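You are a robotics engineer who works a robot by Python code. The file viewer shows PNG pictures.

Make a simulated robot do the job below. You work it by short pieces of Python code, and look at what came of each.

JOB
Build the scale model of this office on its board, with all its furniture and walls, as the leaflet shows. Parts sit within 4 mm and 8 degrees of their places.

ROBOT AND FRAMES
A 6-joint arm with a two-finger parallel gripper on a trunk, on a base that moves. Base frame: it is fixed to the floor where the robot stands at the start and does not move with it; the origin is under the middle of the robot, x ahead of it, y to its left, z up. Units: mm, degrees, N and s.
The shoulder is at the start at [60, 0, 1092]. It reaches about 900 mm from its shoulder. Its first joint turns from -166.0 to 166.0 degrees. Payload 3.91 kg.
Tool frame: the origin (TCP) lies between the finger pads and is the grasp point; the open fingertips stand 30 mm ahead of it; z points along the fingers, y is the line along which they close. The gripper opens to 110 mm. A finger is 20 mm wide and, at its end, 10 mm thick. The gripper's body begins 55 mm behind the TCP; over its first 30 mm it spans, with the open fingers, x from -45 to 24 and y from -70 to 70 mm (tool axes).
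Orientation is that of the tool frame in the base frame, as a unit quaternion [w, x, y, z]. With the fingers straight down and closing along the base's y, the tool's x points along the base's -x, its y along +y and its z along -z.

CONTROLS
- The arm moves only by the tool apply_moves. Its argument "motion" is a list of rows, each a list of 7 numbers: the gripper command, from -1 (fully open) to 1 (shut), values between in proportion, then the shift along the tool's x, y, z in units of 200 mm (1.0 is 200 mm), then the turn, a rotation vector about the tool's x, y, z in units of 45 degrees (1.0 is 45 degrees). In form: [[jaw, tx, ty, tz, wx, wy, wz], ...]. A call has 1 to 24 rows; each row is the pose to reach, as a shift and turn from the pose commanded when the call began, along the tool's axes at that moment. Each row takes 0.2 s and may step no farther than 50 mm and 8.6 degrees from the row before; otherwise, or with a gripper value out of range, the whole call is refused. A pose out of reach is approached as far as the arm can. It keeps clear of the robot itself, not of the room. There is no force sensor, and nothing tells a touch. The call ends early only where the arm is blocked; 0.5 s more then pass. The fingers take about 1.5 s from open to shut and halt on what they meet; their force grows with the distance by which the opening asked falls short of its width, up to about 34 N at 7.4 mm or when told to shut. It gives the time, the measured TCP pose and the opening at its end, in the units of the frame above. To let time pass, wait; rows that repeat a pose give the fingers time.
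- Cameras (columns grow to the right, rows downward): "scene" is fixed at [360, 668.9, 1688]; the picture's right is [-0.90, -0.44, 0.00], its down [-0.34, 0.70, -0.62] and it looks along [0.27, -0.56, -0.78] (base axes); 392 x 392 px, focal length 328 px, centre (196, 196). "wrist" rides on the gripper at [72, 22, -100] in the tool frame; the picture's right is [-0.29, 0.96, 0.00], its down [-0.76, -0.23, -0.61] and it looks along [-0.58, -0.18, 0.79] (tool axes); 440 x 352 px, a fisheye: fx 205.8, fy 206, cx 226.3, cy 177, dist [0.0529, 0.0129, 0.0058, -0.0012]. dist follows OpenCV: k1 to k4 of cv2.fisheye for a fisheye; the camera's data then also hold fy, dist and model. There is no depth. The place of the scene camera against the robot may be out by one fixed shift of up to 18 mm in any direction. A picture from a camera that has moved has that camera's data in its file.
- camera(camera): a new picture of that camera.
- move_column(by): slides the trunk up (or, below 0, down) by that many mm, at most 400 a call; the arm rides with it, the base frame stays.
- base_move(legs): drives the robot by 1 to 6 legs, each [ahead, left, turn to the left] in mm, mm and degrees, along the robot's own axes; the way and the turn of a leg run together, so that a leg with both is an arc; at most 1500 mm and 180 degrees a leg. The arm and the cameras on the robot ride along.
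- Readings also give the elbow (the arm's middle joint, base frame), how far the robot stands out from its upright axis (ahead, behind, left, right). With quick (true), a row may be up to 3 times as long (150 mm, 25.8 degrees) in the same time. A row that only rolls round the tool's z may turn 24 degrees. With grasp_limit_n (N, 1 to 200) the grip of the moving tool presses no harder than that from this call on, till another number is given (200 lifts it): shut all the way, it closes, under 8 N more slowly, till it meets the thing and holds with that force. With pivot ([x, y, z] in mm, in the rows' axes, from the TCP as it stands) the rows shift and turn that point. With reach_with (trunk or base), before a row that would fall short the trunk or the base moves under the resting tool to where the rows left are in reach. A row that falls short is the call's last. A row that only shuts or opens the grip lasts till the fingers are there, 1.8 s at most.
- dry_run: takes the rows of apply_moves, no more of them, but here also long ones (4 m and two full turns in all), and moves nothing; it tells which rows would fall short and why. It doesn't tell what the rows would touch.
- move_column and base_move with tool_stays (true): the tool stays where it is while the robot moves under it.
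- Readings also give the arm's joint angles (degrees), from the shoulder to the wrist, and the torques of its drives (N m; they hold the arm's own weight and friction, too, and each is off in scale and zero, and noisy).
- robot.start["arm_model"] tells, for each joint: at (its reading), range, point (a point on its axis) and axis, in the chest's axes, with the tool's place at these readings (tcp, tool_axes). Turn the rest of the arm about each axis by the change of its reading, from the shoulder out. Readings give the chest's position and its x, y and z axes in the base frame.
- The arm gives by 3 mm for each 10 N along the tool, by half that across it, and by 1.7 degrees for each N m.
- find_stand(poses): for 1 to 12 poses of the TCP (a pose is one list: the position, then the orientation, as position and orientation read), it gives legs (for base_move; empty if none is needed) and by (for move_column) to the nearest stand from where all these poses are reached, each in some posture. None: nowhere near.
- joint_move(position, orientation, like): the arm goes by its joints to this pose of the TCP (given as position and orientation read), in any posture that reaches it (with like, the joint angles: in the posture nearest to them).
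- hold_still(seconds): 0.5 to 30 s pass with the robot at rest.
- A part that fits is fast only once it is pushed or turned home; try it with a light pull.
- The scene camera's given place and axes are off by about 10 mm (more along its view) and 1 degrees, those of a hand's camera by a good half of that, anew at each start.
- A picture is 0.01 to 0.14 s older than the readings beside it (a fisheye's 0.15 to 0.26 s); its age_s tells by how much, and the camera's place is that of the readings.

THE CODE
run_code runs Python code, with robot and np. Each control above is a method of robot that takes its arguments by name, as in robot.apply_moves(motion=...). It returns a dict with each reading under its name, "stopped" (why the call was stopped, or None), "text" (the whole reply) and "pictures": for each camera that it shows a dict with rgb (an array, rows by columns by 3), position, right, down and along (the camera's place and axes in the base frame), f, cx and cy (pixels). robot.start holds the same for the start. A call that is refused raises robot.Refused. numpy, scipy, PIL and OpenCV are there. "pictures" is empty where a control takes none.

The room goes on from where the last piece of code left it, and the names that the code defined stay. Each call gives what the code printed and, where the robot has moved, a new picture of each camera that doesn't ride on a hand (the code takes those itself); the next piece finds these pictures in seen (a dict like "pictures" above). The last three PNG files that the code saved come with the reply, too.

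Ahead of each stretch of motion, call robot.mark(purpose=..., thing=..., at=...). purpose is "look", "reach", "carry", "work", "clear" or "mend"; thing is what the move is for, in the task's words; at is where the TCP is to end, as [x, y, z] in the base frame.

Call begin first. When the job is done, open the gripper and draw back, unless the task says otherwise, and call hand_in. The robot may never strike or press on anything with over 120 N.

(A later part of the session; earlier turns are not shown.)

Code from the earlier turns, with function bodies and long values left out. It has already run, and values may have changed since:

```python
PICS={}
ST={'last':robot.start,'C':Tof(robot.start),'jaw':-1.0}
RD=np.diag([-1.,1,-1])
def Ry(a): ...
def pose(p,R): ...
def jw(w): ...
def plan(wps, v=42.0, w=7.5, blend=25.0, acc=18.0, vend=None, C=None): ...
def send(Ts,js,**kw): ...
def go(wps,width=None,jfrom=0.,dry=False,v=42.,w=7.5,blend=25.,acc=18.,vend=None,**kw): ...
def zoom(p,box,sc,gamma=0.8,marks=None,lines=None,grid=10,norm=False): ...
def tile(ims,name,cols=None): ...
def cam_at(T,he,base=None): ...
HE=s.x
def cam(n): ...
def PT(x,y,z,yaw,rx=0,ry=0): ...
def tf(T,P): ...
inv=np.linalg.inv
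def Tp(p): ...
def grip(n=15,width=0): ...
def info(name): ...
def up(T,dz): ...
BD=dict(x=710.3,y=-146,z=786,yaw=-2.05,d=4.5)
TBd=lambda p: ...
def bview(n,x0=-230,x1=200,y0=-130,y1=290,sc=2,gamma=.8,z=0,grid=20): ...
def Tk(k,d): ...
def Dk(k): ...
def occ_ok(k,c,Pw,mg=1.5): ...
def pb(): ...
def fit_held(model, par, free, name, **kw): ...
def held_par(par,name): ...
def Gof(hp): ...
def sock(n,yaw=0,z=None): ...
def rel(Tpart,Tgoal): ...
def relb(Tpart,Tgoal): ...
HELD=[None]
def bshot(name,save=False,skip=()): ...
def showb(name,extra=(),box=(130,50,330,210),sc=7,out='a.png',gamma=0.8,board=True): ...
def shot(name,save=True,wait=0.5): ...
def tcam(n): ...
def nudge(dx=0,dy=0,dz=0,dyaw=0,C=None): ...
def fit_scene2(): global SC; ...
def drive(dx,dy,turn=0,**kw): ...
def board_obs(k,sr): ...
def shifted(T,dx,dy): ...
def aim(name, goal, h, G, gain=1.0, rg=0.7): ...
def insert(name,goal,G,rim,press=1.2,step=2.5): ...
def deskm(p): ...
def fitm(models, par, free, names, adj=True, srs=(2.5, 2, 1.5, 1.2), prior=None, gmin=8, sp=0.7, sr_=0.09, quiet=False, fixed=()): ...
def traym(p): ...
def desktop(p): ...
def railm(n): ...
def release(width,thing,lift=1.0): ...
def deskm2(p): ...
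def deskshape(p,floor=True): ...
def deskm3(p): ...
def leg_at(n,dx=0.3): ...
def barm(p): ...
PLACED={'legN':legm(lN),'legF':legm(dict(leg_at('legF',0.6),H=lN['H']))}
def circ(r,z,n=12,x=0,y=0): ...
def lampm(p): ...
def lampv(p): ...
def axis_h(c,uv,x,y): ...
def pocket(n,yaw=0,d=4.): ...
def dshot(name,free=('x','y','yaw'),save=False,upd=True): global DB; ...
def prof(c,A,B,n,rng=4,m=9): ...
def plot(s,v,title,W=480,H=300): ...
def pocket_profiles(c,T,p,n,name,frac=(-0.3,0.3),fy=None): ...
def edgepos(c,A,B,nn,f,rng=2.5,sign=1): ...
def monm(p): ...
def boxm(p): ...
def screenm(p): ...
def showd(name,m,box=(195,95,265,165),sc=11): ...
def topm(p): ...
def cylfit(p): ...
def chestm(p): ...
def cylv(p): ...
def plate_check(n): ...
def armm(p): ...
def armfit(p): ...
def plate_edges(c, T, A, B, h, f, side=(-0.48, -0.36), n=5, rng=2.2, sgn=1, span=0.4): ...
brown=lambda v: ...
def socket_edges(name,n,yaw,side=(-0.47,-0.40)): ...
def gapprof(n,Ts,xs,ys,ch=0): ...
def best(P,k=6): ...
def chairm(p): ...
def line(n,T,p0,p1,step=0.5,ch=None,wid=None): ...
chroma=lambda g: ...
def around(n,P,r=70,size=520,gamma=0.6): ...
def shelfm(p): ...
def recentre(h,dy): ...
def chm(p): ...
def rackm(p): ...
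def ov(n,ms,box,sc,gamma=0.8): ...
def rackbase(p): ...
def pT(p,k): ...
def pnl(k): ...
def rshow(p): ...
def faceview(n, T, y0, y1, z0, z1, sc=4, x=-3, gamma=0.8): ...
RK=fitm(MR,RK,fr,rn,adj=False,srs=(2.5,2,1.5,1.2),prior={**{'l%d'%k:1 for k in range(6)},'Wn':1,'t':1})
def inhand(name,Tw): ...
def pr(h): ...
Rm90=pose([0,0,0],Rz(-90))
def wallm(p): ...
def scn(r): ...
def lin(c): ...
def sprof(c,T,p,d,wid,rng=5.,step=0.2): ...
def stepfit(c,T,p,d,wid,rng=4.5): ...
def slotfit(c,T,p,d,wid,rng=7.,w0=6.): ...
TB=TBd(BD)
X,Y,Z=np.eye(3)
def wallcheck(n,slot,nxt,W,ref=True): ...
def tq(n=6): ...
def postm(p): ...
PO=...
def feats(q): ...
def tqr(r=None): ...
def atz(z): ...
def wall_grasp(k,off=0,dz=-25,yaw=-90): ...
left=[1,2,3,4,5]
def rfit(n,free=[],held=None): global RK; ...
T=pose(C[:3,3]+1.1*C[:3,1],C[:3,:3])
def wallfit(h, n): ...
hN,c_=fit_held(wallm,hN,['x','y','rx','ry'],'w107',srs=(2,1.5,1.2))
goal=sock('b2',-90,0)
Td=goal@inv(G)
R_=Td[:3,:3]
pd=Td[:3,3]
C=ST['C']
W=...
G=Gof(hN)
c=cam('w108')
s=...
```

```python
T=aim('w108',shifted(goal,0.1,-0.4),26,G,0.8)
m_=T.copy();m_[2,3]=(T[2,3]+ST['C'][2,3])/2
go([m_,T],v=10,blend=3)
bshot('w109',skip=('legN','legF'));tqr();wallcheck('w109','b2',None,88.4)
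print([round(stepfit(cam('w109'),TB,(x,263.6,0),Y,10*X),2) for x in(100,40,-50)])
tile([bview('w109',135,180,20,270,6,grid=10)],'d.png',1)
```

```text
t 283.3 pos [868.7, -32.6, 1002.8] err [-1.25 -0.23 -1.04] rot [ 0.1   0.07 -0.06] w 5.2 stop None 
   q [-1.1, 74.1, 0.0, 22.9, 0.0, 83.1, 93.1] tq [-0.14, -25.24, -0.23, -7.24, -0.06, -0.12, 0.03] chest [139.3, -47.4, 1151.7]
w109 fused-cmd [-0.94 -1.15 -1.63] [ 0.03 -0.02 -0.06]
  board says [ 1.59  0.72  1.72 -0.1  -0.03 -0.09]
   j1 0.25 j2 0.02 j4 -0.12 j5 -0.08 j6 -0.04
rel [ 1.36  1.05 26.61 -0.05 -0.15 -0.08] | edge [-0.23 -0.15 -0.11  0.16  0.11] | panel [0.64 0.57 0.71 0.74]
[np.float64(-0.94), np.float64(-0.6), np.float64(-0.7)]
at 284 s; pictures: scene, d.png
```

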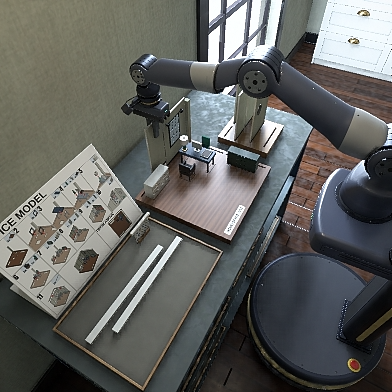

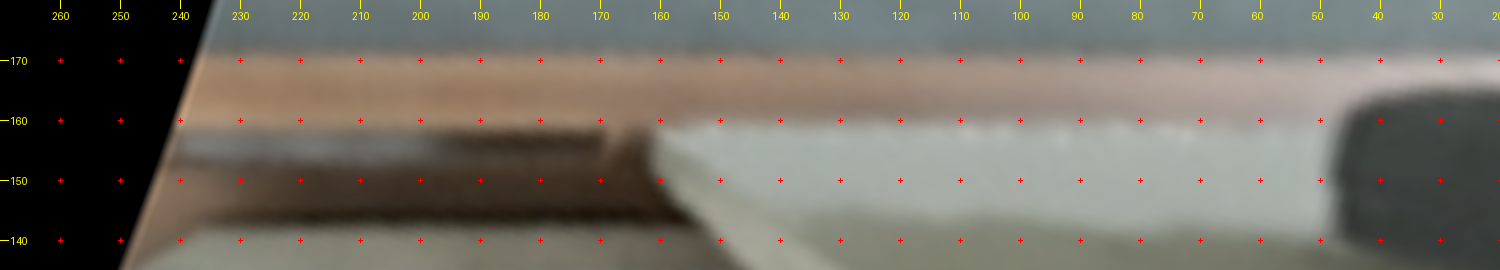

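```python
send([nudge(-1.15,-1.3,-0.5,0.05)],[ST['jaw']])
bshot('w110',skip=('legN','legF'));tqr();wallcheck('w110','b2',None,88.4)
print([round(stepfit(cam('w110'),TB,(x,263.6,0),Y,10*X),2) for x in(100,40,-50)])
tile([bview('w110',135,180,20,270,6,grid=10)],'c.png',1)
```

```text
t 284.2 pos [868.7, -33.6, 1001.4] err [-0.05  0.03 -1.94] rot [ 0.1   0.07 -0.11] w 5.2 stop None 
   q [-1.0, 73.7, 0.0, 23.6, 0.0, 82.7, 93.0] tq [0.34, -25.09, -0.36, -7.23, -0.04, -0.01, -0.06] chest [139.3, -47.4, 1151.7]
w110 fused-cmd [-1.36 -0.53 -2.33] [ 0.04  0.01 -0.1 ]
  board says [ 1.76  0.61  2.42 -0.13 -0.01 -0.09]
   j1 0.17 j2 0.19 j4 -0.10 j5 -0.05 j6 -0.03
rel [-0.22  0.17 26.1  -0.08 -0.11 -0.06] | edge [-0.46 -0.34 -0.13 -0.06 -0.06] | panel [0.06 0.05 0.1  0.06]
[np.float64(-1.13), np.float64(-0.6), np.float64(-0.67)]
at 285 s; pictures: scene, c.png
```

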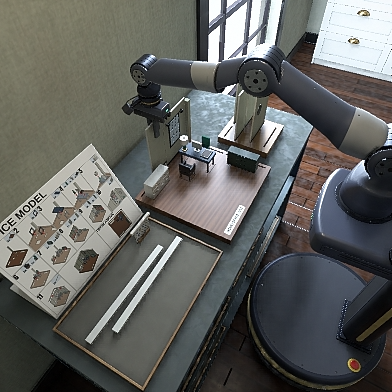

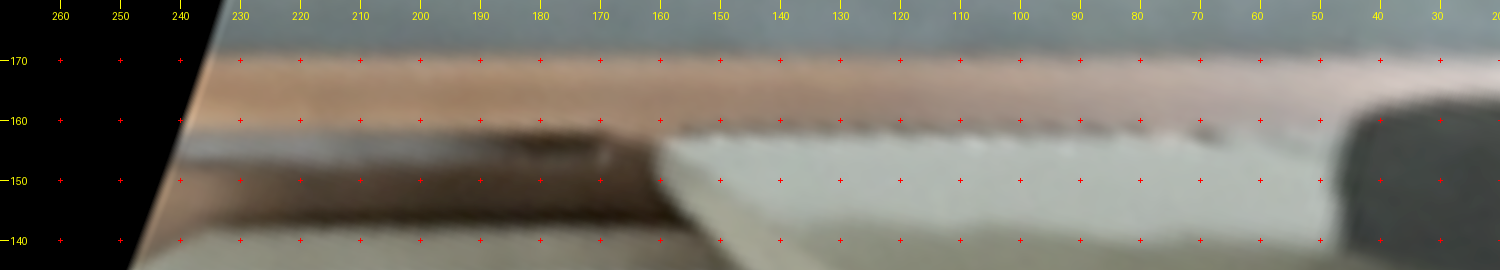

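```python
a=nudge(0.1,-0.55,-0.5,0.03)
send([a]+[up(a,z) for z in(-2.5,-5,-7.5,-10)],[ST['jaw']]*5);tqr()
bshot('w111',skip=('legN','legF'));tqr();wallcheck('w111','b2',None,88.4)
```

```text
t 286.1 pos [868.6, -34.6, 992.0] err [-0.24 -0.42 -0.84] rot [ 0.02  0.15 -0.14] w 5.2 stop None 
   q [-1.0, 74.8, 0.0, 23.2, 0.0, 82.1, 92.9] tq [0.86, -24.7, -0.34, -7.09, -0.42, -0.24, 0.03] chest [139.3, -47.3, 1151.7]
   j1 0.86 j2 0.54 j4 0.16 j5 -0.42 j6 -0.24
w111 fused-cmd [-0.63 -0.07 -0.94] [ 0.1   0.16 -0.15]
  board says [ 1.65  0.24  0.6  -0.13 -0.11 -0.06]
   j1 0.83 j2 0.19 j4 0.03 j5 -0.42 j6 -0.16
rel [ 0.35 -0.06 15.18 -0.01 -0.06 -0.05] | edge [-0.59 -0.84 -0.47 -0.41 -0.39] | panel [-0.05  0.11  0.13  0.26]
at 287 s; pictures: scene
```

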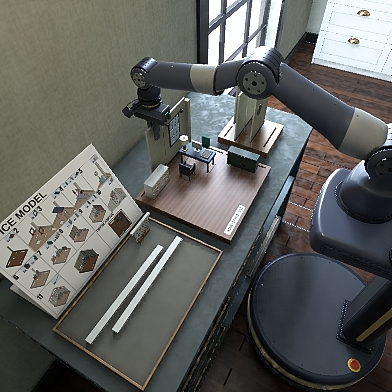

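```python
a=nudge(0,0.35,0,0)
send([up(a,z) for z in(-4,-8,-12,-15,-17)],[ST['jaw']]*5);tqr()
bshot('w112',skip=('legN','legF'));tqr();wallcheck('w112','b2',None,88.4)
```

```text
t 287.7 pos [870.1, -35.1, 978.6] err [ 1.25 -1.27  2.76] rot [ 0.18  0.15 -0.14] w 5.2 stop None 
   q [-0.9, 75.9, 0.0, 23.4, 0.1, 80.8, 92.8] tq [0.52, -22.07, -0.33, -6.56, -0.28, -0.26, -0.02] chest [139.0, -47.4, 1151.8]
   j1 0.52 j2 3.22 j4 0.64 j5 -0.28 j6 -0.26
w112 fused-cmd [ 0.98 -1.95  2.14] [ 0.13  0.17 -0.09]
  board says [ 0.83  1.23  0.3   0.02 -0.02 -0.08]
   j1 0.39 j2 2.86 j4 0.62 j5 -0.34 j6 -0.32
rel [ 0.8   0.03  0.96  0.17  0.05 -0.02] | edge [-0.38 -0.32 -0.24  0.   -0.11] | panel [-0.59 -0.89 -0.61 -0.73]
at 288 s; pictures: scene
```

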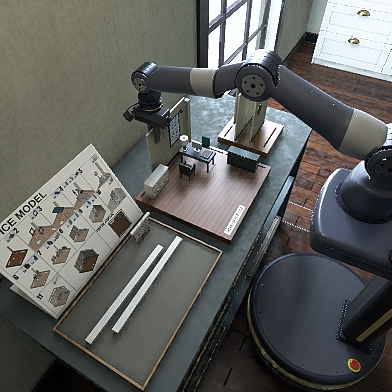

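```python
PLACED['b2']=(goal.copy(),wallm(hN)[1]);HELD[0]=None;left.remove(4)
release(26,'narrow wall panel',lift=3)
Tg=wall_grasp(2);robot.mark(purpose='reach',thing='narrow wall panel',at=list(Tg[:3,3].round()))
C=ST['C']
go([up(C,80),up(Tg,84),up(Tg,72)],width=30,jfrom=0.3,v=45,blend=14)
shot('w113',False);info('w113')
rfit('w113',['y2','l2','y3','l3'])
ov('w113',[rackbase(RK)]+[pnl(k)(RK) for k in left],(100,0,330,220),4).save('d.png')
```

```text
t 289.0 pos [870.5, -35.2, 978.6] err [ 1.65 -1.37 -0.24] rot [ 0.18  0.15 -0.14] w 26.5 stop None 
   q [-0.9, 76.0, 0.0, 23.2, 0.1, 81.0, 92.8] tq [0.01, -25.63, -0.27, -6.87, -0.11, -0.1, 0.0] chest [139.4, -47.4, 1151.7]
t 292.9 pos [685.3, -372.6, 1047.9] err [ 0.2   1.63 -2.95] rot [ 0.08 -0.08  0.14] w 30.3 stop None 
   q [33.7, 54.1, 0.0, 54.2, 0.1, 71.6, 59.0] tq [0.06, -20.93, -0.4, -6.85, -0.05, -0.07, 0.0] chest [137.9, -48.8, 1151.3]
w113 fused-cmd [-0.28  1.98 -3.39] [ 0.06 -0.03  0.09]
y2=49.84(0.20) l2=-0.07(0.05) y3=-50.52(0.49) l3=-0.18(0.06) res 0.32
   w113 554 [ 1.38 -0.72  1.2  -0.01  0.05 -0.08]
at 293 s; pictures: scene, d.png
```

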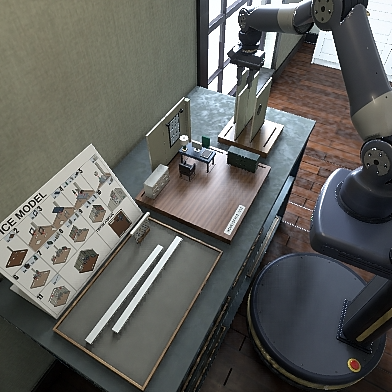

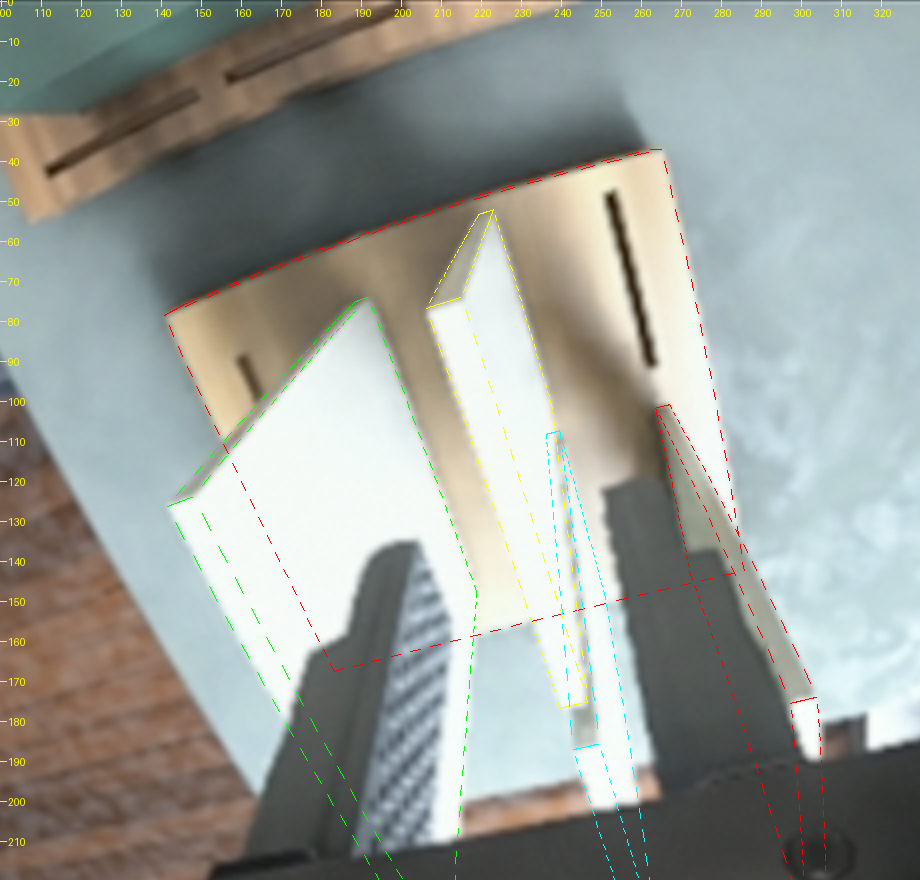

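```python
Tg=wall_grasp(2)
T=aim('w113',Tg,0,np.eye(4),0.6);m_=T.copy();m_[2,3]+=55
go([m_,T],width=22,v=28,blend=10)
shot('w114',False);info('w114');rfit('w114',['l2'])
h=inhand('w114',pT(RK,2)@Rm90);pr(h);h.update(W=88.4,t=5.8,H=214.9)
h,c_=fit_held(wallm,h,['x','y','rx','ry'],'w114',srs=(2,1.5,1.2));print('at pads',tf(Tp(h),(0,0,190)))
ov(c_,[wallm(h)],(170,30,270,200),5).save('c.png')
```

```text
t 294.6 pos [684.4, -373.4, 977.9] err [-0.23  1.1  -3.13] rot [0.03 0.02 0.15] w 22.4 stop None 
   q [33.8, 59.5, 0.0, 56.9, 0.1, 63.7, 58.9] tq [0.67, -21.79, -0.28, -6.68, -0.06, -0.09, -0.07] chest [137.9, -48.8, 1151.3]
w114 fused-cmd [-0.53  0.32 -1.89] [0.05 0.06 0.07]
l2=-0.05(0.05) res 0.33
   w114 578 [ 1.1   0.87  0.69  0.05  0.14 -0.  ]
{'x': 0.29, 'y': 1.09, 'z': -190.85, 'yaw': -0.07, 'rx': 0.24, 'ry': -0.06}
x=-0.11(0.50) y=1.13(0.21) rx=0.24(0.06) ry=0.15(0.16) n [189] res 0.18505706928540933
at pads [[ 0.39  0.33 -0.85]]
at 295 s; pictures: scene, c.png
```

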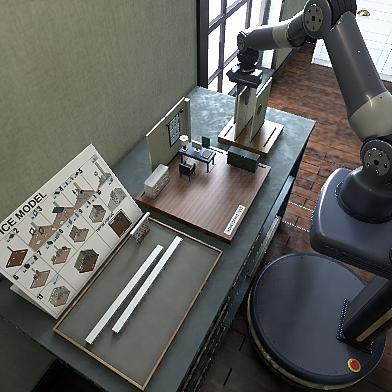

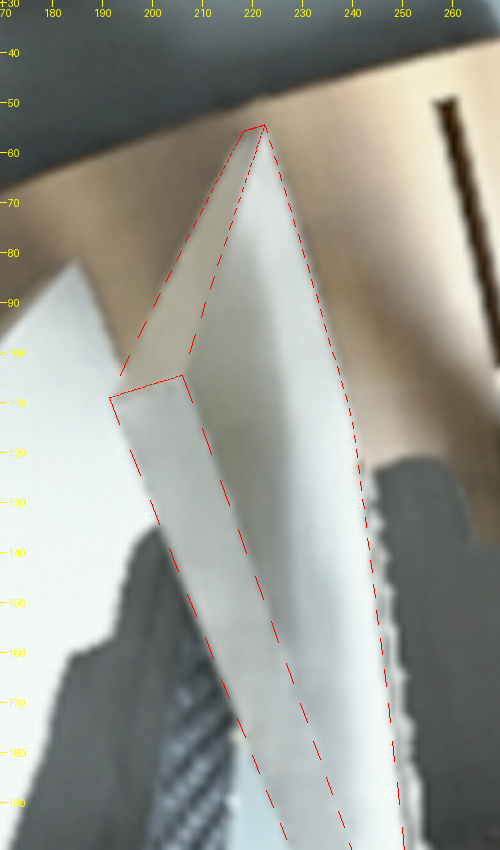

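```python
grip(34)
shot('w115',False);info('w115');rfit('w115',held=2)
hN=inhand('w115',pT(RK,2)@Rm90);pr(hN);hN.update(W=88.4,t=5.8,H=214.9)
hN,c_=fit_held(wallm,hN,['x','y','rx','ry'],'w115',srs=(2,1.5,1.2));hN['yaw']=0.0
wallfit(hN,'w115')
hN.update(y=0.8,rx=0.2,x=hN['x']+0.15)
G=Gof(hN);HELD[0]=(G,wallm(hN)[1]);goal=sock('b3',-90,0);Td=goal@inv(G);print(Td.round(2))
robot.mark(purpose='carry',thing='narrow wall panel',at=list(Td[:3,3].round()))
R_=Td[:3,:3];pd=Td[:3,3];C=ST['C']
W=[up(C,45),pose([687,-365,1070],R_),pose([690,-290,1104],R_),pose([692,-60,1104],R_),pose([770,pd[1]+7,1100],Ry(-2)@R_),pose([858,pd[1]+7,1094],Ry(-6)@R_),pose(pd+[-6,6,72],Ry(-3)@R_),pose(pd+[0,4,35],R_)]
go(W,blend=14,v=38,acc=12,dry=True)
```

```text
t 296.0 pos [684.2, -373.3, 979.6] err [-0.43  1.2  -1.43] rot [0.03 0.02 0.15] w 5.3 stop None 
   q [33.8, 59.4, 0.0, 57.0, 0.1, 63.6, 58.9] tq [0.49, -22.03, -0.4, -5.96, -0.08, -0.01, -0.05] chest [137.9, -48.8, 1151.3]
w115 fused-cmd [-0.57  0.66 -2.08] [ 0.1  -0.01  0.08]
 res 0.34
   w115 464 [1.01 0.8  0.59 0.06 0.16 0.05]
{'x': 0.76, 'y': 1.09, 'z': -190.55, 'yaw': -0.12, 'rx': 0.2, 'ry': -0.12}
x=-0.11(0.50) y=0.93(0.22) rx=0.26(0.06) ry=0.27(0.17) n [150] res 0.13908200266211915
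{'top_end': 0.4, 'top_f': 0.04, 'top_b': 0.05, 'bot': [-0.32, -0.22, -0.17, -0.34], 'vb': [0.51, 0.33, 0.72, 0.43, -0.77], 'vf': [0.73, 0.12, 0.19, 0.14, 0.07], 'bend': 2.39}
[[  0.03   1.    -0.   872.83]
 [  1.    -0.03  -0.    56.63]
 [ -0.    -0.    -1.   978.75]
 [  0.     0.     0.     1.  ]]
21 rows every row is in reach
at 297 s; pictures: scene
```

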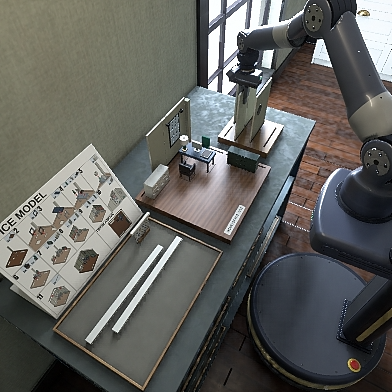

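```python
hN.update(x=0.3,ry=0.2);G=Gof(hN);HELD[0]=(G,wallm(hN)[1])
go(W,blend=14,v=38,acc=12)
bshot('w116',True,skip=('legN','legF'));tqr();wallcheck('w116','b3',None,88.4);wallfit(hN,'w116')
print([round(stepfit(cam('w116'),TB,(x,263.6,0),Y,7*X),2) for x in(160,140,100,40,-50)])
tile([bview('w116',135,180,110,290,8,grid=10)],'d.png',1)
```

```text
t 301.8 pos [873.4, 58.0, 1011.2] err [ 0.57 -2.63 -2.55] rot [ 0.18 -0.13 -0.14] w 5.2 stop None 
   q [-8.8, 77.5, 0.0, 14.3, -0.2, 88.3, 101.0] tq [0.31, -25.25, -0.37, -7.74, -0.02, 0.0, -0.06] chest [137.6, -47.6, 1150.1]
w116 fused-cmd [ 0.61 -2.83 -2.72] [ 0.05 -0.16 -0.15]
  board says [-0.14  0.21  0.41 -0.01  0.04 -0.03]
   j1 0.18 j2 -0.02 j4 0.03 j5 -0.06 j6 -0.03
rel [ 0.81  1.28 32.7  -0.02 -0.12 -0.18] | edge [-1.42 -1.37 -1.53 -1.68 -2.45] | panel [0.71 0.72 0.76 0.81]
{'top_end': 0.18, 'top_f': 0.06, 'top_b': -0.15, 'bot': [0.59, 0.64, 0.76, 0.87], 'vb': [-1.48, -0.78, 0.65, 0.62, -0.12], 'vf': [-0.15, -0.25, -0.2, -1.59, -0.05], 'bend': 0.35}
[np.float64(-0.81), np.float64(-0.58), np.float64(-0.98), np.float64(-1.2), np.float64(-1.27)]
at 302 s; pictures: scene, w116.png, d.png
```

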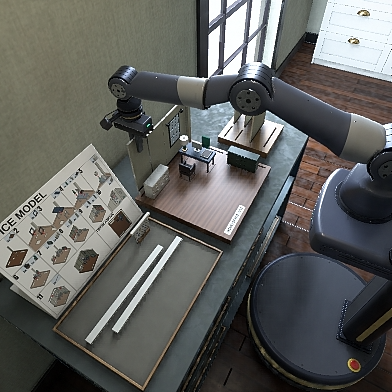

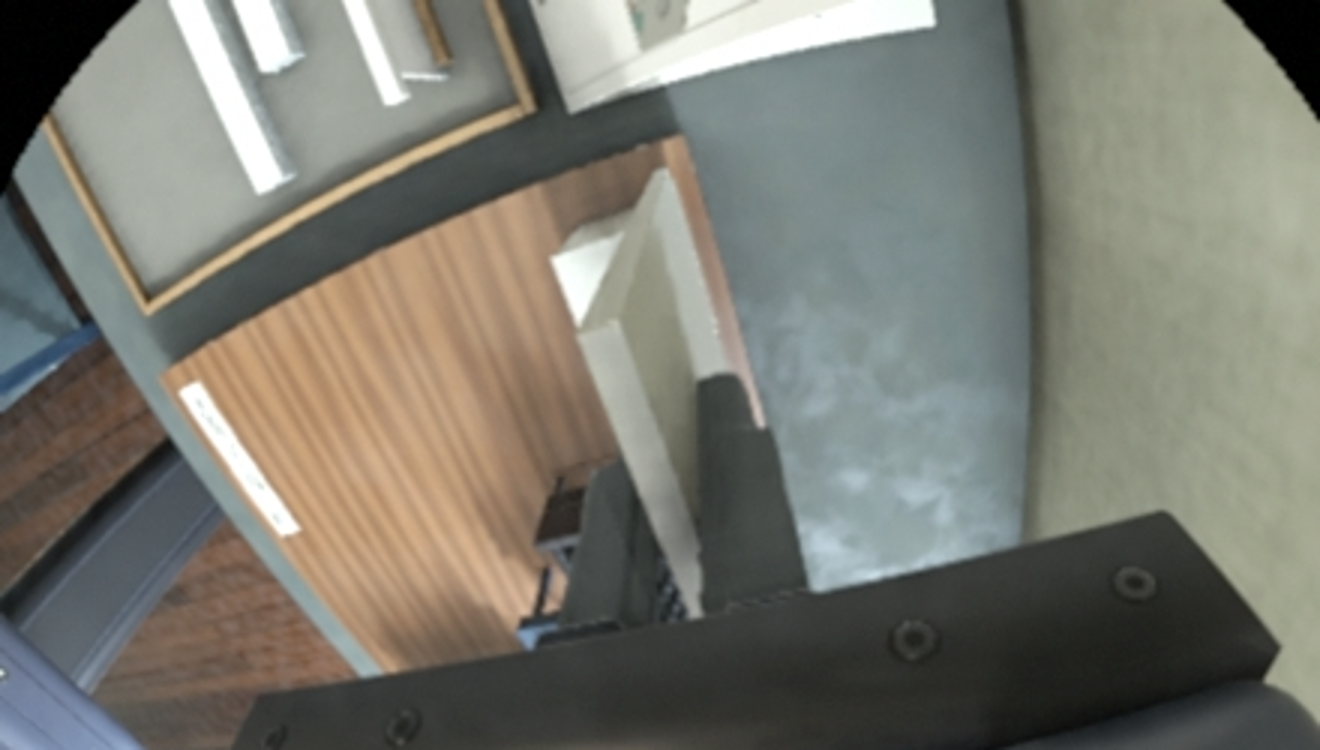

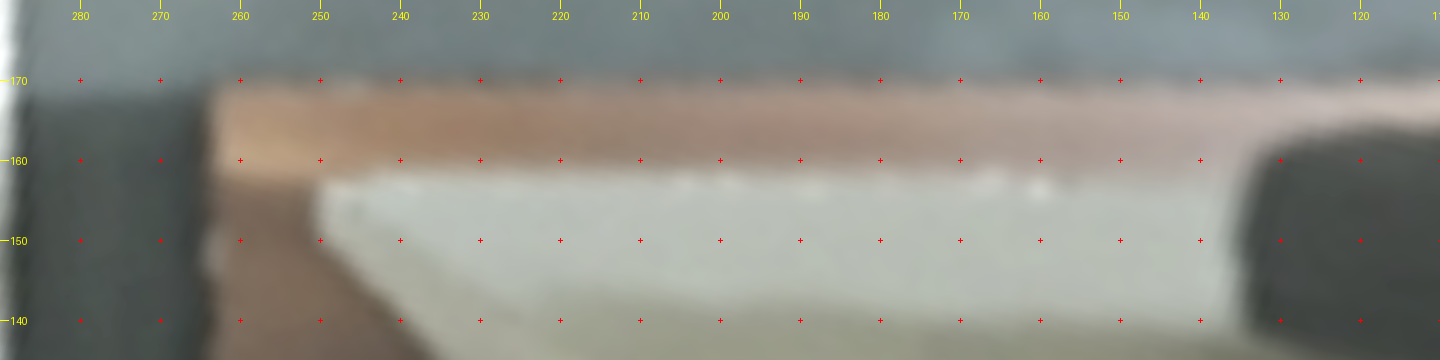

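```python
T=nudge(-1.7,-0.9,-6.5,0.12)
m_=T.copy();m_[2,3]+=3.5
send([m_,T],[ST['jaw']]*2)
bshot('w117',skip=('legN','legF'));tqr();wallcheck('w117','b3',None,88.4)
print([round(stepfit(cam('w117'),TB,(x,263.6,0),Y,7*X),2) for x in(160,140,100,40,-50)])
tile([bview('w117',135,180,110,290,8,grid=10)],'c.png',1)
```

```text
t 303.1 pos [871.6, 58.7, 1005.9] err [ 0.5  -1.09 -1.35] rot [ 0.1  -0.04 -0.26] w 5.2 stop None 
   q [-8.8, 77.3, 0.0, 15.6, -0.2, 87.2, 101.0] tq [-0.08, -26.19, -0.34, -7.42, -0.09, -0.12, 0.01] chest [137.7, -47.5, 1150.1]
w117 fused-cmd [ 0.2  -1.31 -0.89] [ 0.03 -0.11 -0.25]
  board says [ 0.55  0.09 -0.33 -0.02 -0.05 -0.02]
   j1 0.21 j2 0.10 j4 -0.14 j5 -0.06 j6 -0.02
rel [-0.55  1.71 27.28 -0.04 -0.15 -0.15] | edge [-1.45 -1.42 -1.24 -1.69 -2.36] | panel [0.49 0.66 0.74 0.91]
[np.float64(-0.83), np.float64(-0.59), np.float64(-0.9), np.float64(-1.08), np.float64(-0.68)]
at 304 s; pictures: scene, c.png
```

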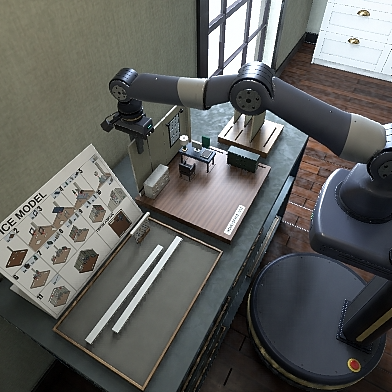

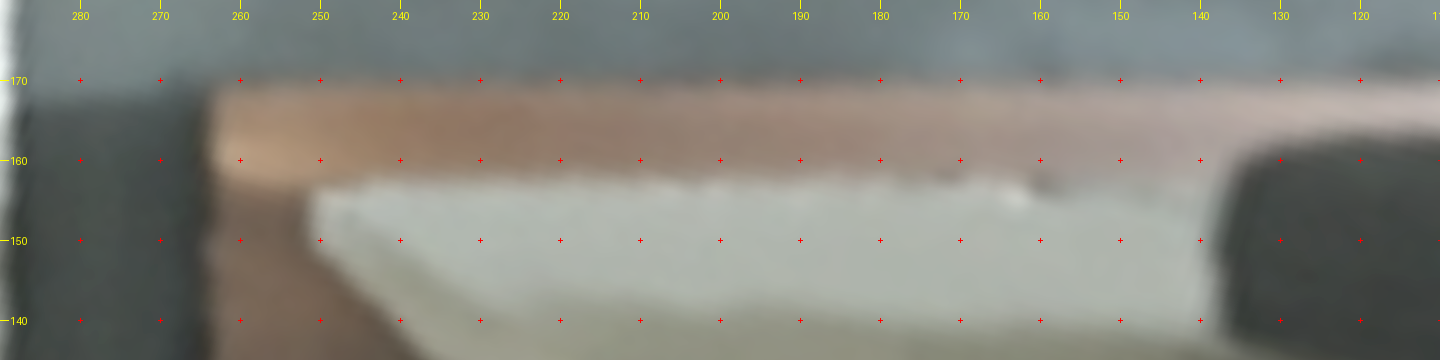

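```python
send([nudge(-0.45,-1.2,-1.0,0.08)],[ST['jaw']])
bshot('w118',skip=('legN','legF'));tqr();wallcheck('w118','b3',None,88.4)
print([round(stepfit(cam('w118'),TB,(x,263.6,0),Y,7*X),2) for x in(160,140,100,40,-50)])
tile([bview('w118',135,180,110,290,8,grid=10)],'d.png',1)
```

```text
t 304.0 pos [872.0, 58.3, 1004.7] err [ 1.39 -0.31 -1.55] rot [ 0.18 -0.13 -0.34] w 5.2 stop None 
   q [-8.7, 77.2, 0.0, 16.0, -0.2, 86.8, 100.9] tq [0.38, -26.07, -0.34, -7.33, 0.01, -0.08, -0.06] chest [137.6, -47.6, 1150.1]
w118 fused-cmd [ 0.72 -1.16 -2.01] [ 0.05 -0.14 -0.33]
  board says [ 0.09  0.05  0.18 -0.02  0.01 -0.02]
   j1 0.21 j2 0.16 j4 -0.04 j5 -0.06 j6 -0.02
rel [-1.04  0.68 25.67 -0.03 -0.12 -0.15] | edge [-1.89 -1.67 -1.57 -1.86 -2.45] | panel [0.41 0.58 0.65 0.95]
[np.float64(-0.82), np.float64(-0.39), np.float64(-0.68), np.float64(-0.82), np.float64(-1.11)]
at 305 s; pictures: scene, d.png
```

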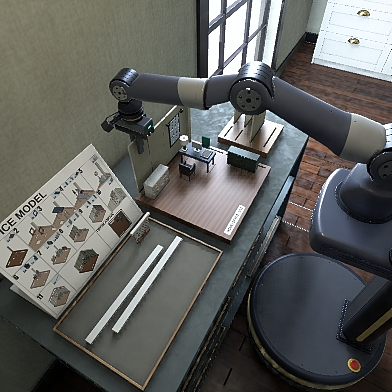

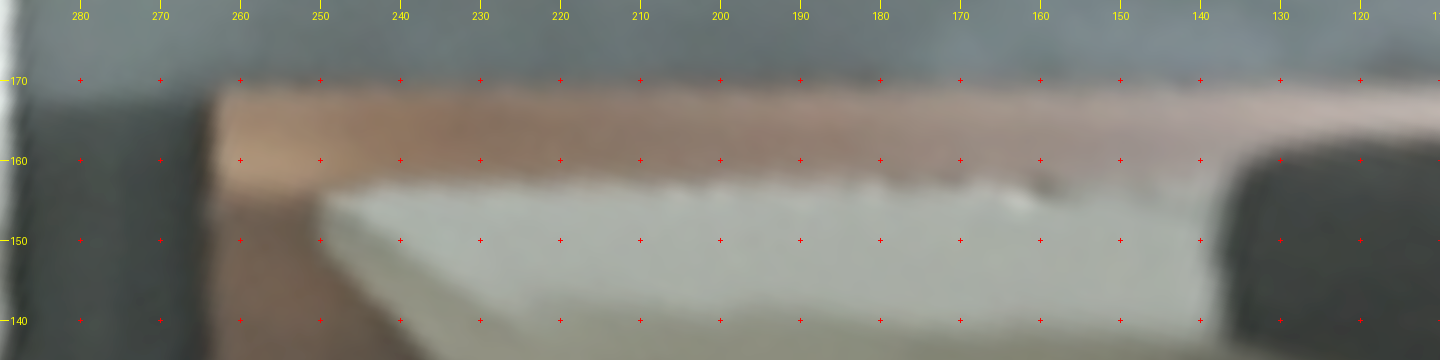

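```python
a=nudge(-0.4,-0.3,-0.5,0.0)
send([a]+[up(a,z) for z in(-2.5,-5,-7.5,-10)],[ST['jaw']]*5);tqr()
bshot('w119',skip=('legN','legF'));tqr();wallcheck('w119','b3',None,88.4)
```

```text
t 306.7 pos [868.7, 55.9, 994.4] err [-1.5  -2.42 -1.35] rot [ 0.01 -0.45 -0.34] w 5.2 stop None 
   q [-8.7, 76.4, 0.0, 19.4, -0.1, 83.8, 100.8] tq [0.06, -24.73, -0.32, -7.06, -0.06, 0.38, 0.09] chest [137.6, -47.6, 1150.1]
   j1 0.06 j2 0.74 j4 0.24 j5 -0.06 j6 0.38
w119 fused-cmd [-1.38 -2.31 -1.81] [-0.04 -0.4  -0.31]
  board says [ 0.83  0.46 -0.02  0.01 -0.03 -0.04]
   j1 0.18 j2 0.42 j4 0.43 j5 -0.03 j6 0.37
rel [-1.76 -0.59 15.18 -0.08 -0.43 -0.16] | edge [-1.69 -1.63 -1.62 -1.85 -2.45] | panel [0.5  0.62 0.66 0.79]
at 307 s; pictures: scene
```

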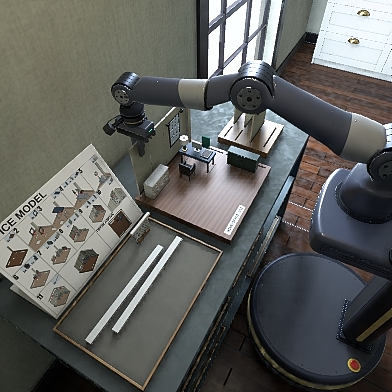

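```python
a=nudge(0.8,0.6,0,0.1)
send([up(a,z) for z in(-3,-7,-11,-14.5,-16.5)],[ST['jaw']]*5);tqr()
bshot('w120',skip=('legN','legF'));tqr();wallcheck('w120','b3',None,88.4)
```

```text
t 308.4 pos [871.2, 57.4, 978.5] err [ 0.18 -1.5  -0.75] rot [-0.14 -0.12 -0.28] w 5.2 stop None 
   q [-8.8, 78.8, 0.0, 17.2, -0.3, 84.2, 100.8] tq [0.28, -24.38, -0.31, -6.68, 0.21, 0.49, 0.05] chest [137.6, -47.6, 1150.1]
   j1 0.28 j2 1.29 j4 0.60 j5 0.21 j6 0.49
w120 fused-cmd [ 0.08 -1.69 -0.8 ] [-0.18 -0.08 -0.23]
  board says [-0.16  0.38  0.46 -0.01  0.05 -0.05]
   j1 -0.05 j2 0.83 j4 0.62 j5 0.06 j6 0.41
rel [-1.81 -0.01  0.16 -0.26 -0.03  0.03] | edge [-1.62 -1.82 -1.61 -1.82 -2.45] | panel [ 0.15  0.1   0.1  -0.02]
at 309 s; pictures: scene
```

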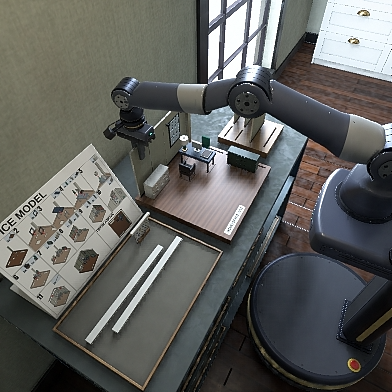

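```python
PLACED['b3']=(goal.copy(),wallm(hN)[1]);HELD[0]=None;left.remove(2)
release(26,'narrow wall panel',lift=1)
Tg=wall_grasp(1,20,-15);robot.mark(purpose='reach',thing='clock wall panel',at=list(Tg[:3,3].round()))
C=ST['C']
go([up(C,66),pose(C[:3,3]+[-30,-30,78],C[:3,:3]),up(Tg,74),up(Tg,62)],width=30,jfrom=0.3,v=48,blend=10)
shot('w121',False);info('w121')
RK['Ww']=151.4;RK['Wn']=88.4
rfit('w121',['y1','l1'])
ov('w121',[rackbase(RK)]+[pnl(k)(RK) for k in left],(120,0,400,220),4).save('d.png')
```

```text
t 309.6 pos [870.6, 57.5, 978.6] err [-0.42 -1.4  -1.65] rot [-0.14  0.04 -0.28] w 26.2 stop None 
   q [-8.8, 78.7, 0.0, 17.4, -0.3, 84.2, 100.9] tq [0.18, -24.98, -0.37, -7.59, -0.06, 0.06, -0.02] chest [137.5, -47.5, 1150.1]
t 313.6 pos [625.8, -404.5, 1048.7] err [ 2.28 -3.88 -2.15] rot [ 0.    0.16 -0.02] w 30.2 stop None 
   q [39.7, 49.5, 0.0, 62.8, 0.0, 67.8, 53.2] tq [0.14, -20.41, -0.27, -6.34, -0.09, -0.09, 0.01] chest [137.8, -48.8, 1150.4]
w121 fused-cmd [ 1.85 -3.32 -1.95] [ 0.03  0.09 -0.07]
y1=-0.33(0.22) l1=-0.07(0.05) res 0.2
   w121 540 [ 0.45  0.34  0.47 -0.02  0.05 -0.08]
at 314 s; pictures: scene, d.png
```

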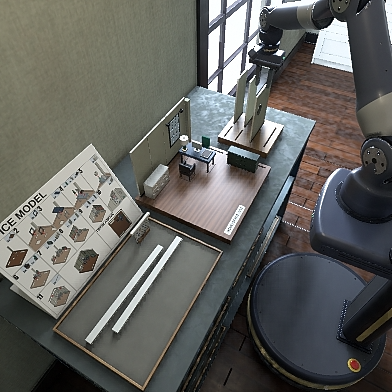

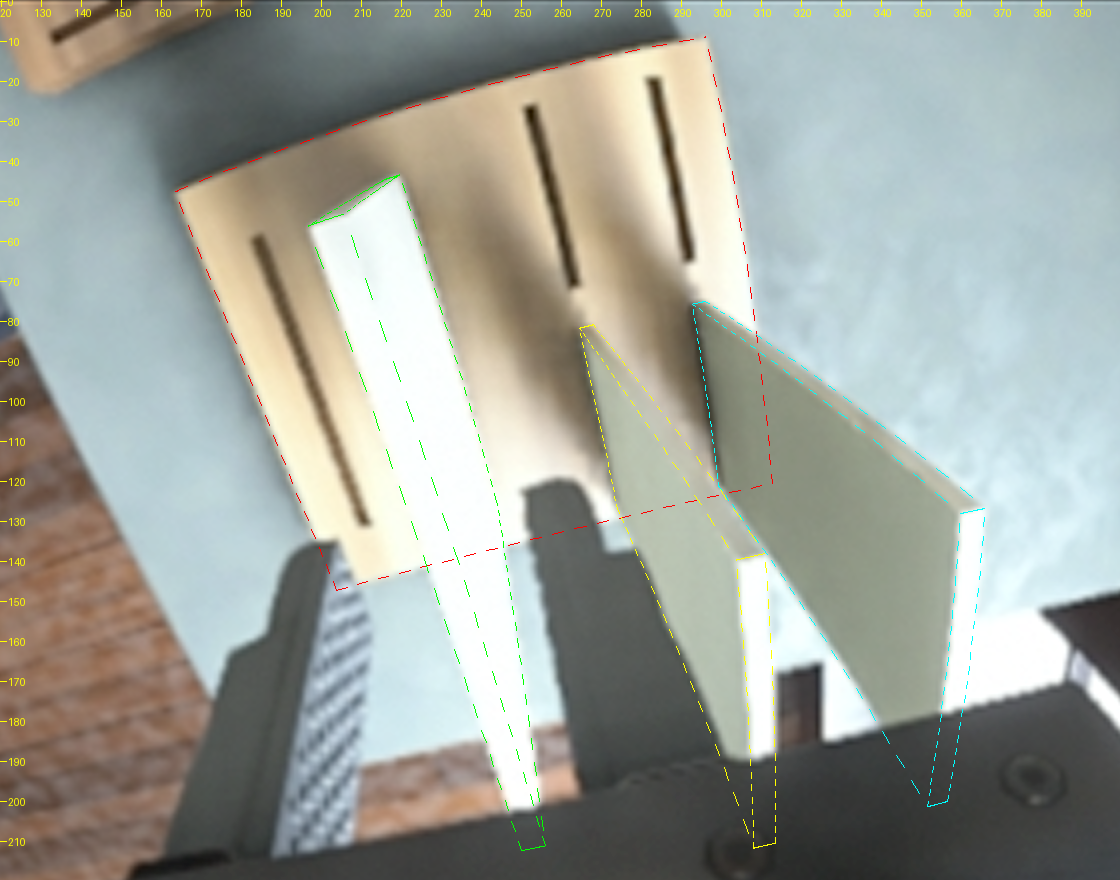

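```python
Tg=wall_grasp(1,22,-15)
T=aim('w121',Tg,0,np.eye(4),0.6);m_=T.copy();m_[2,3]+=45
go([m_,T],width=22,v=28,blend=10)
shot('w122',False);info('w122');rfit('w122',['l1'])
h=inhand('w122',pT(RK,1)@Rm90);pr(h);h.update(W=151.4,t=5.8,H=214.9)
h,c_=fit_held(wallm,h,['x','y','rx','ry'],'w122',srs=(2,1.5,1.2));print('at pads',tf(Tp(h),(-22,0,195)))
ov(c_,[wallm(h)],(170,30,270,200),5).save('c.png')
```

```text
t 315.1 pos [622.5, -399.2, 987.3] err [ 0.24 -1.54 -3.03] rot [ 0.18  0.42 -0.12] w 22.5 stop None 
   q [39.7, 54.1, 0.0, 66.1, 0.0, 59.9, 53.3] tq [0.43, -21.02, -0.37, -5.89, -0.03, -0.09, -0.08] chest [137.9, -48.9, 1150.4]
w122 fused-cmd [-0.07 -1.06 -3.15] [ 0.12  0.28 -0.18]
l1=-0.10(0.06) res 0.17
   w122 562 [ 0.39 -0.81  0.39 -0.1  -0.03 -0.01]
{'x': 21.05, 'y': 1.92, 'z': -198.59, 'yaw': 0.09, 'rx': 0.26, 'ry': 0.01}
x=20.06(0.35) y=2.24(0.20) rx=0.29(0.06) ry=0.28(0.11) n [188] res 0.18434934044277732
at pads [[-0.97  1.22 -3.49]]
at 316 s; pictures: scene, c.png
```

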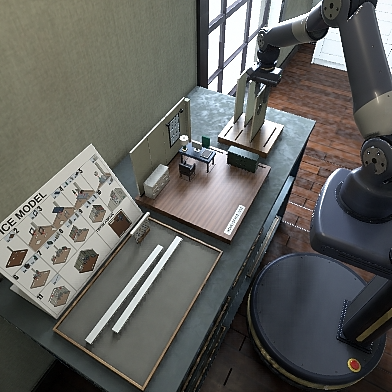

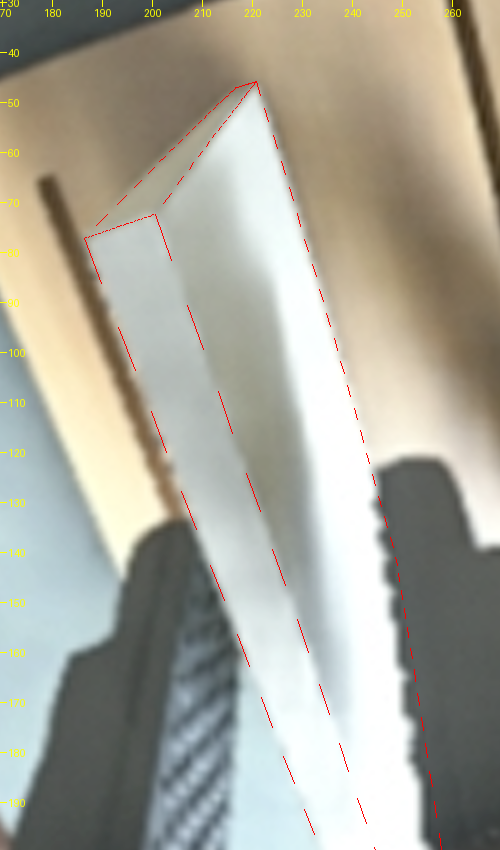

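```python
C=ST['C'];T=pose(C[:3,3]+1.1*C[:3,1],C[:3,:3])
send([T,T],[jw(14),jw(0)],grasp_limit_n=34)
shot('w123',False);info('w123');rfit('w123',held=1)
hN=inhand('w123',pT(RK,1)@Rm90);pr(hN);hN.update(W=151.4,t=5.8,H=214.9)
hN,c_=fit_held(wallm,hN,['x','y','rx','ry'],'w123',srs=(2,1.5,1.2));hN['yaw']=0.0
wallfit(hN,'w123')
hN.update(y=0.85,rx=0.2,x=hN['x']+0.5,ry=hN['ry']-0.13)
G=Gof(hN);HELD[0]=(G,wallm(hN)[1]);goal=sock('r1',180,0);Td=goal@inv(G);print(Td.round(2))
def pw(x,y,h,yaw): return PT(x,y,788.6+h,yaw)@inv(G)
g=goal[:3,3]
W=[up(ST['C'],40),pw(626,-385,52,-97),pw(655,-328,52,-135),pw(725,-277,50,-170),pw(g[0]-5,g[1]-8,48,-182),up(shifted(goal,-3,0),35)@inv(G)]
go(W,blend=14,v=30,acc=12,w=7,dry=True)
for T,_ in plan(W,30.,7.,14.,12.,None):
    P=T@G;print(tf(P,(-76,0,0))[0].round(),tf(P,(76,0,0))[0].round())
```

```text
t 316.3 pos [623.0, -398.8, 988.6] err [-0.36 -1.09 -1.73] rot [ 0.18  0.25 -0.12] w 5.3 stop None 
   q [39.5, 54.0, 0.0, 66.2, 0.0, 59.9, 53.3] tq [0.68, -20.84, -0.32, -5.77, -0.03, -0.03, -0.06] chest [137.8, -48.9, 1150.4]
w123 fused-cmd [-0.87 -0.81 -2.57] [ 0.13  0.24 -0.15]
 res 0.17
   w123 479 [ 0.75 -0.09  0.29 -0.07 -0.03 -0.04]
{'x': 22.16, 'y': 1.18, 'z': -199.05, 'yaw': 0.08, 'rx': 0.23, 'ry': -0.04}
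x=21.09(0.35) y=1.24(0.20) rx=0.31(0.06) ry=0.24(0.10) n [133] res 0.1035696105735095
{'top_end': -0.01, 'top_f': 0.04, 'top_b': -0.78, 'bot': [-0.46, -0.36, -0.29, -0.36], 'vb': [0.67, 0.13, 0.21, 0.24, 0.2], 'vf': [3.2, 2.12, -0.06, 0.04, -0.14], 'bend': 2.42}
[[   1.     -0.03   -0.    792.41]
 [  -0.03   -1.      0.   -245.28]
 [  -0.     -0.     -1.    987.21]
 [   0.      0.      0.      1.  ]]
17 rows every row is in reach
[ 627. -343.  803.] [ 620. -495.  803.]
[ 627. -342.  825.] [ 620. -494.  825.]
[ 633. -318.  838.] [ 618. -470.  838.]
[ 646. -303.  841.] [ 614. -452.  841.]
[ 660. -296.  841.] [ 610. -439.  841.]
[ 673. -289.  841.] [ 607. -426.  841.]
[ 686. -283.  841.] [ 604. -411.  841.]
[ 699. -278.  841.] [ 602. -395.  841.]
[ 713. -274.  841.] [ 603. -379.  841.]
[ 731. -271.  840.] [ 610. -362.  840.]
[ 749. -269.  840.] [ 618. -345.  840.]
[ 767. -267.  839.] [ 628. -327.  839.]
[ 784. -265.  839.] [ 638. -309.  839.]
[ 801. -263.  839.] [ 651. -290.  839.]
[ 824. -259.  837.] [ 672. -267.  837.]
[ 841. -253.  832.] [ 689. -249.  832.]
[ 843. -247.  823.] [ 691. -242.  823.]
at 317 s; pictures: scene
```

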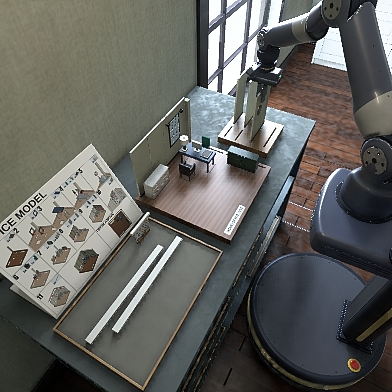

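```python
robot.mark(purpose='carry',thing='clock wall panel',at=list(Td[:3,3].round()))
W[0]=up(ST['C'],46);W[4]=pw(g[0]-7,g[1]-8,48,-182);W[5]=up(shifted(goal,-4,0),35)@inv(G)
go(W,blend=12,v=30,acc=12,w=7)
def wallcheckR(n,slot,W):
    c=cam(n);TB=TBd(BD);Tw=PICS[n]['Tb']@G;r=relb(Tw,goal);out='rel %s'%r
    xs=BD[slot+'_x']+np.linspace(W/2+5,-W/2+25,5)
    e=np.array([-stepfit(c,TB,(x,-111.4,0),Y,10*X,3.5) for x in xs]);p=np.array([stepfit(c,Tw,(x,2.85,0),Y,8*X,4) for x in np.linspace(-W/2+14,W/2-35,4)])
    print(out,'| edge(out+)',e.round(2),'| panel',p.round(2),'| sum %.2f'%(-r[1]+np.median(p)-np.median(e)));return r
bshot('w124',True,skip=('legN','legF'));tqr();wallcheckR('w124','r1',151.4);wallfit(hN,'w124')
I=bview('w124',-60,200,-135,-80,6,grid=10).rotate(-90,expand=True);I.save('d.png')
```

```text
t 320.7 pos [789.8, -245.0, 1021.3] err [ 1.39  0.14 -0.91] rot [ 0.14 -0.23  0.02] w 5.2 stop None 
   q [18.7, 62.2, 0.0, 43.4, 0.4, 74.3, 163.2] tq [-0.12, -23.25, -0.37, -7.09, -0.05, -0.04, 0.03] chest [138.2, -48.5, 1150.4]
w124 fused-cmd [ 1.12 -0.33 -2.63] [ 0.14 -0.17  0.08]
  board says [ 0.82  1.58  0.04  0.07 -0.03 -0.01]
   j1 0.31 j2 -0.44 j4 0.01 j5 -0.08 j6 -0.07
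rel [-1.44  2.05 32.34  0.22 -0.19  0.07] | edge(out+) [-2.29 -1.79 -1.82 -1.95 -1.93] | panel [0.68 0.62 0.57 0.9 ] | sum 0.53
{'top_end': -0.35, 'top_f': 0.13, 'top_b': -0.29, 'bot': [0.56, 0.48, 0.5, 0.59], 'vb': [1.55, -0.21, -0.39, -0.41, -0.43], 'vf': [-1.17, -0.94, -0.81, 1.04, -0.09], 'bend': 2.15}
at 321 s; pictures: scene, w124.png, d.png
```

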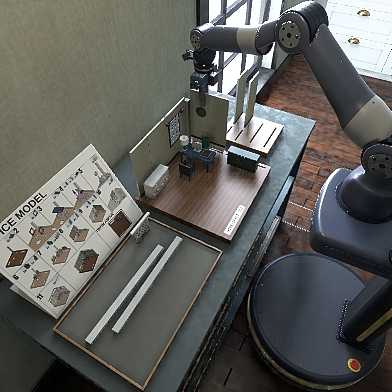

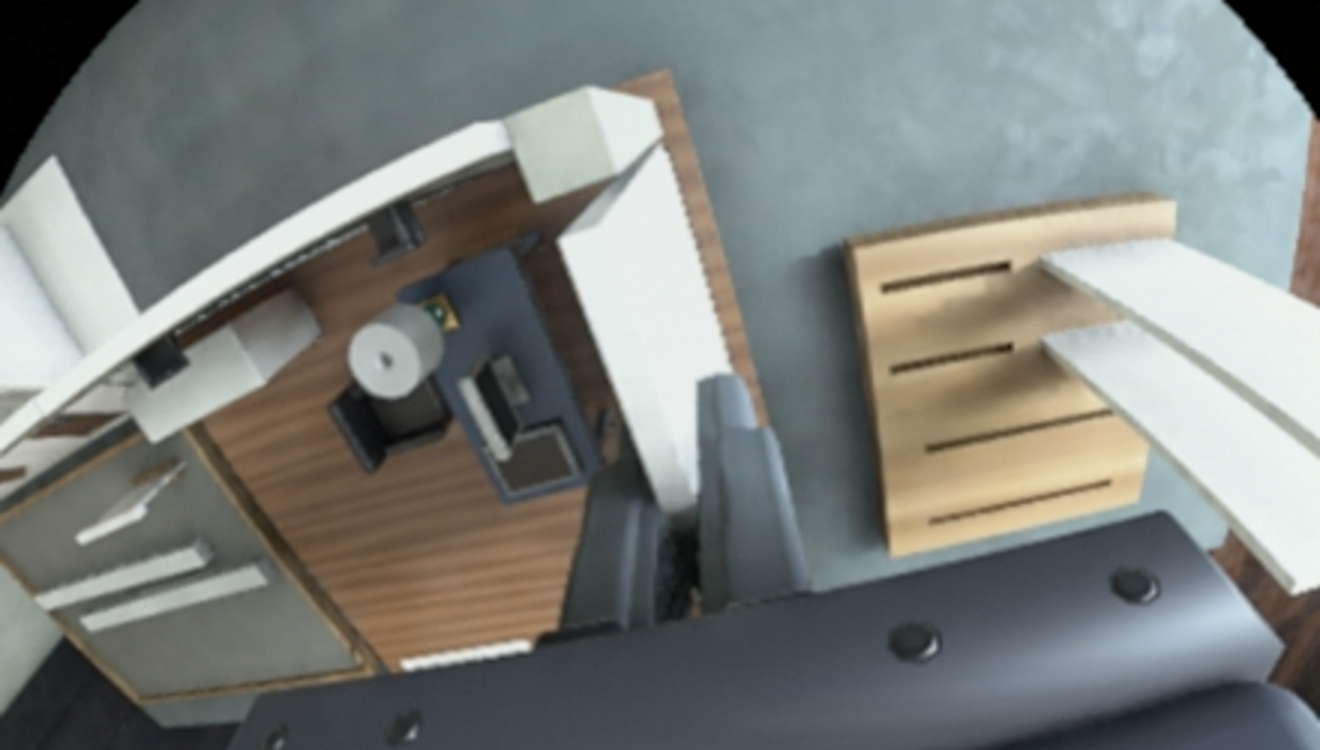

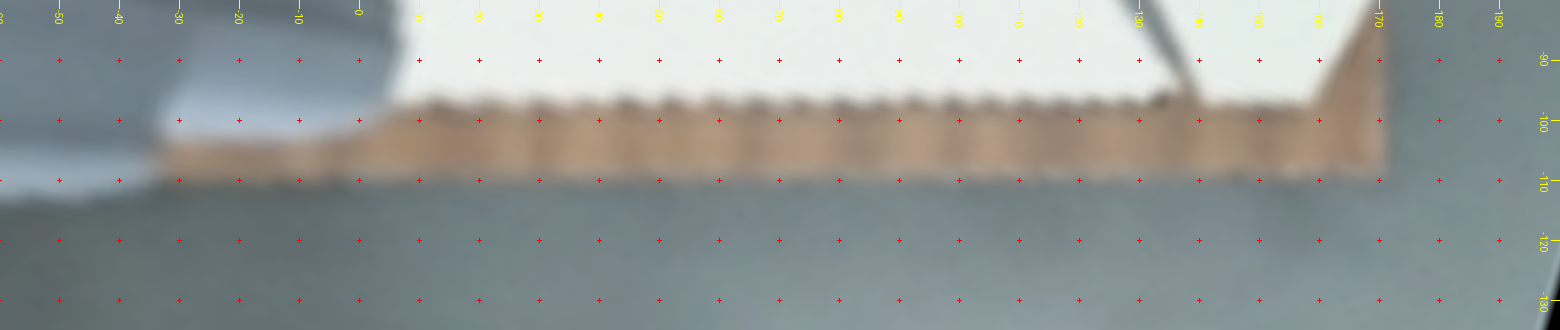

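```python
def boardbox(p): return TBd(BD),[(-206.2,170.5,-111.4,263.3,-28,0)]
def pose2(n,extra=(),free=(),par=None):
    p=fitm([boardbox,postm,rackbase_fixed]+list(extra),par or PO,list(free),[n],srs=(3,2.5,2,1.5,1.2),sp=1.5);return p
rackbase_fixed=lambda p:rackbase(RK)
PICS['w124']['placed'].pop('post',None)
_=pose2('w124',free=['H']);print(_['H'])
c=cam('w124');wallcheckR('w124','r1',151.4)
print('back edge',[round(stepfit(c,TB,(170.4,y,0),X,3*Y,3.5),2) for y in(-106,-100)],'post top',[round(stepfit(c,TB,(x,-90.5,_['H']),X,4*Y,1.5),2) for x in(141.1,158.9)],[round(stepfit(c,TB,(150,y,_['H']),Y,4*X,1.5),2) for y in(-99.4,-81.6)])
Tw=PICS['w124']['Tb']@G;print('panel top end',tf(inv(TB),tf(Tw,(-75.7,0,214.9))))
ov('w124',[boardbox(0),postm(_),(Tw,wallm(hN)[1])],(160,10,260,110),10).save('c.png')
```

```text
H=204.34(0.66) res 0.21
   w124 391 [ 1.92 -0.72  0.83  0.12  0.26 -0.21]
204.33610854622012
rel [-1.26 -0.01 33.24  0.25  0.1  -0.13] | edge(out+) [ 0.05  0.46  0.27  0.01 -0.15] | panel [0.68 0.62 0.57 0.9 ] | sum 0.62
back edge [np.float64(0.39), np.float64(0.4)] post top [np.float64(0.17), np.float64(-0.19)] [np.float64(0.3), np.float64(-0.63)]
panel top end [[138.29 -97.7  248.01]]
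at 321 s; pictures: c.png
```

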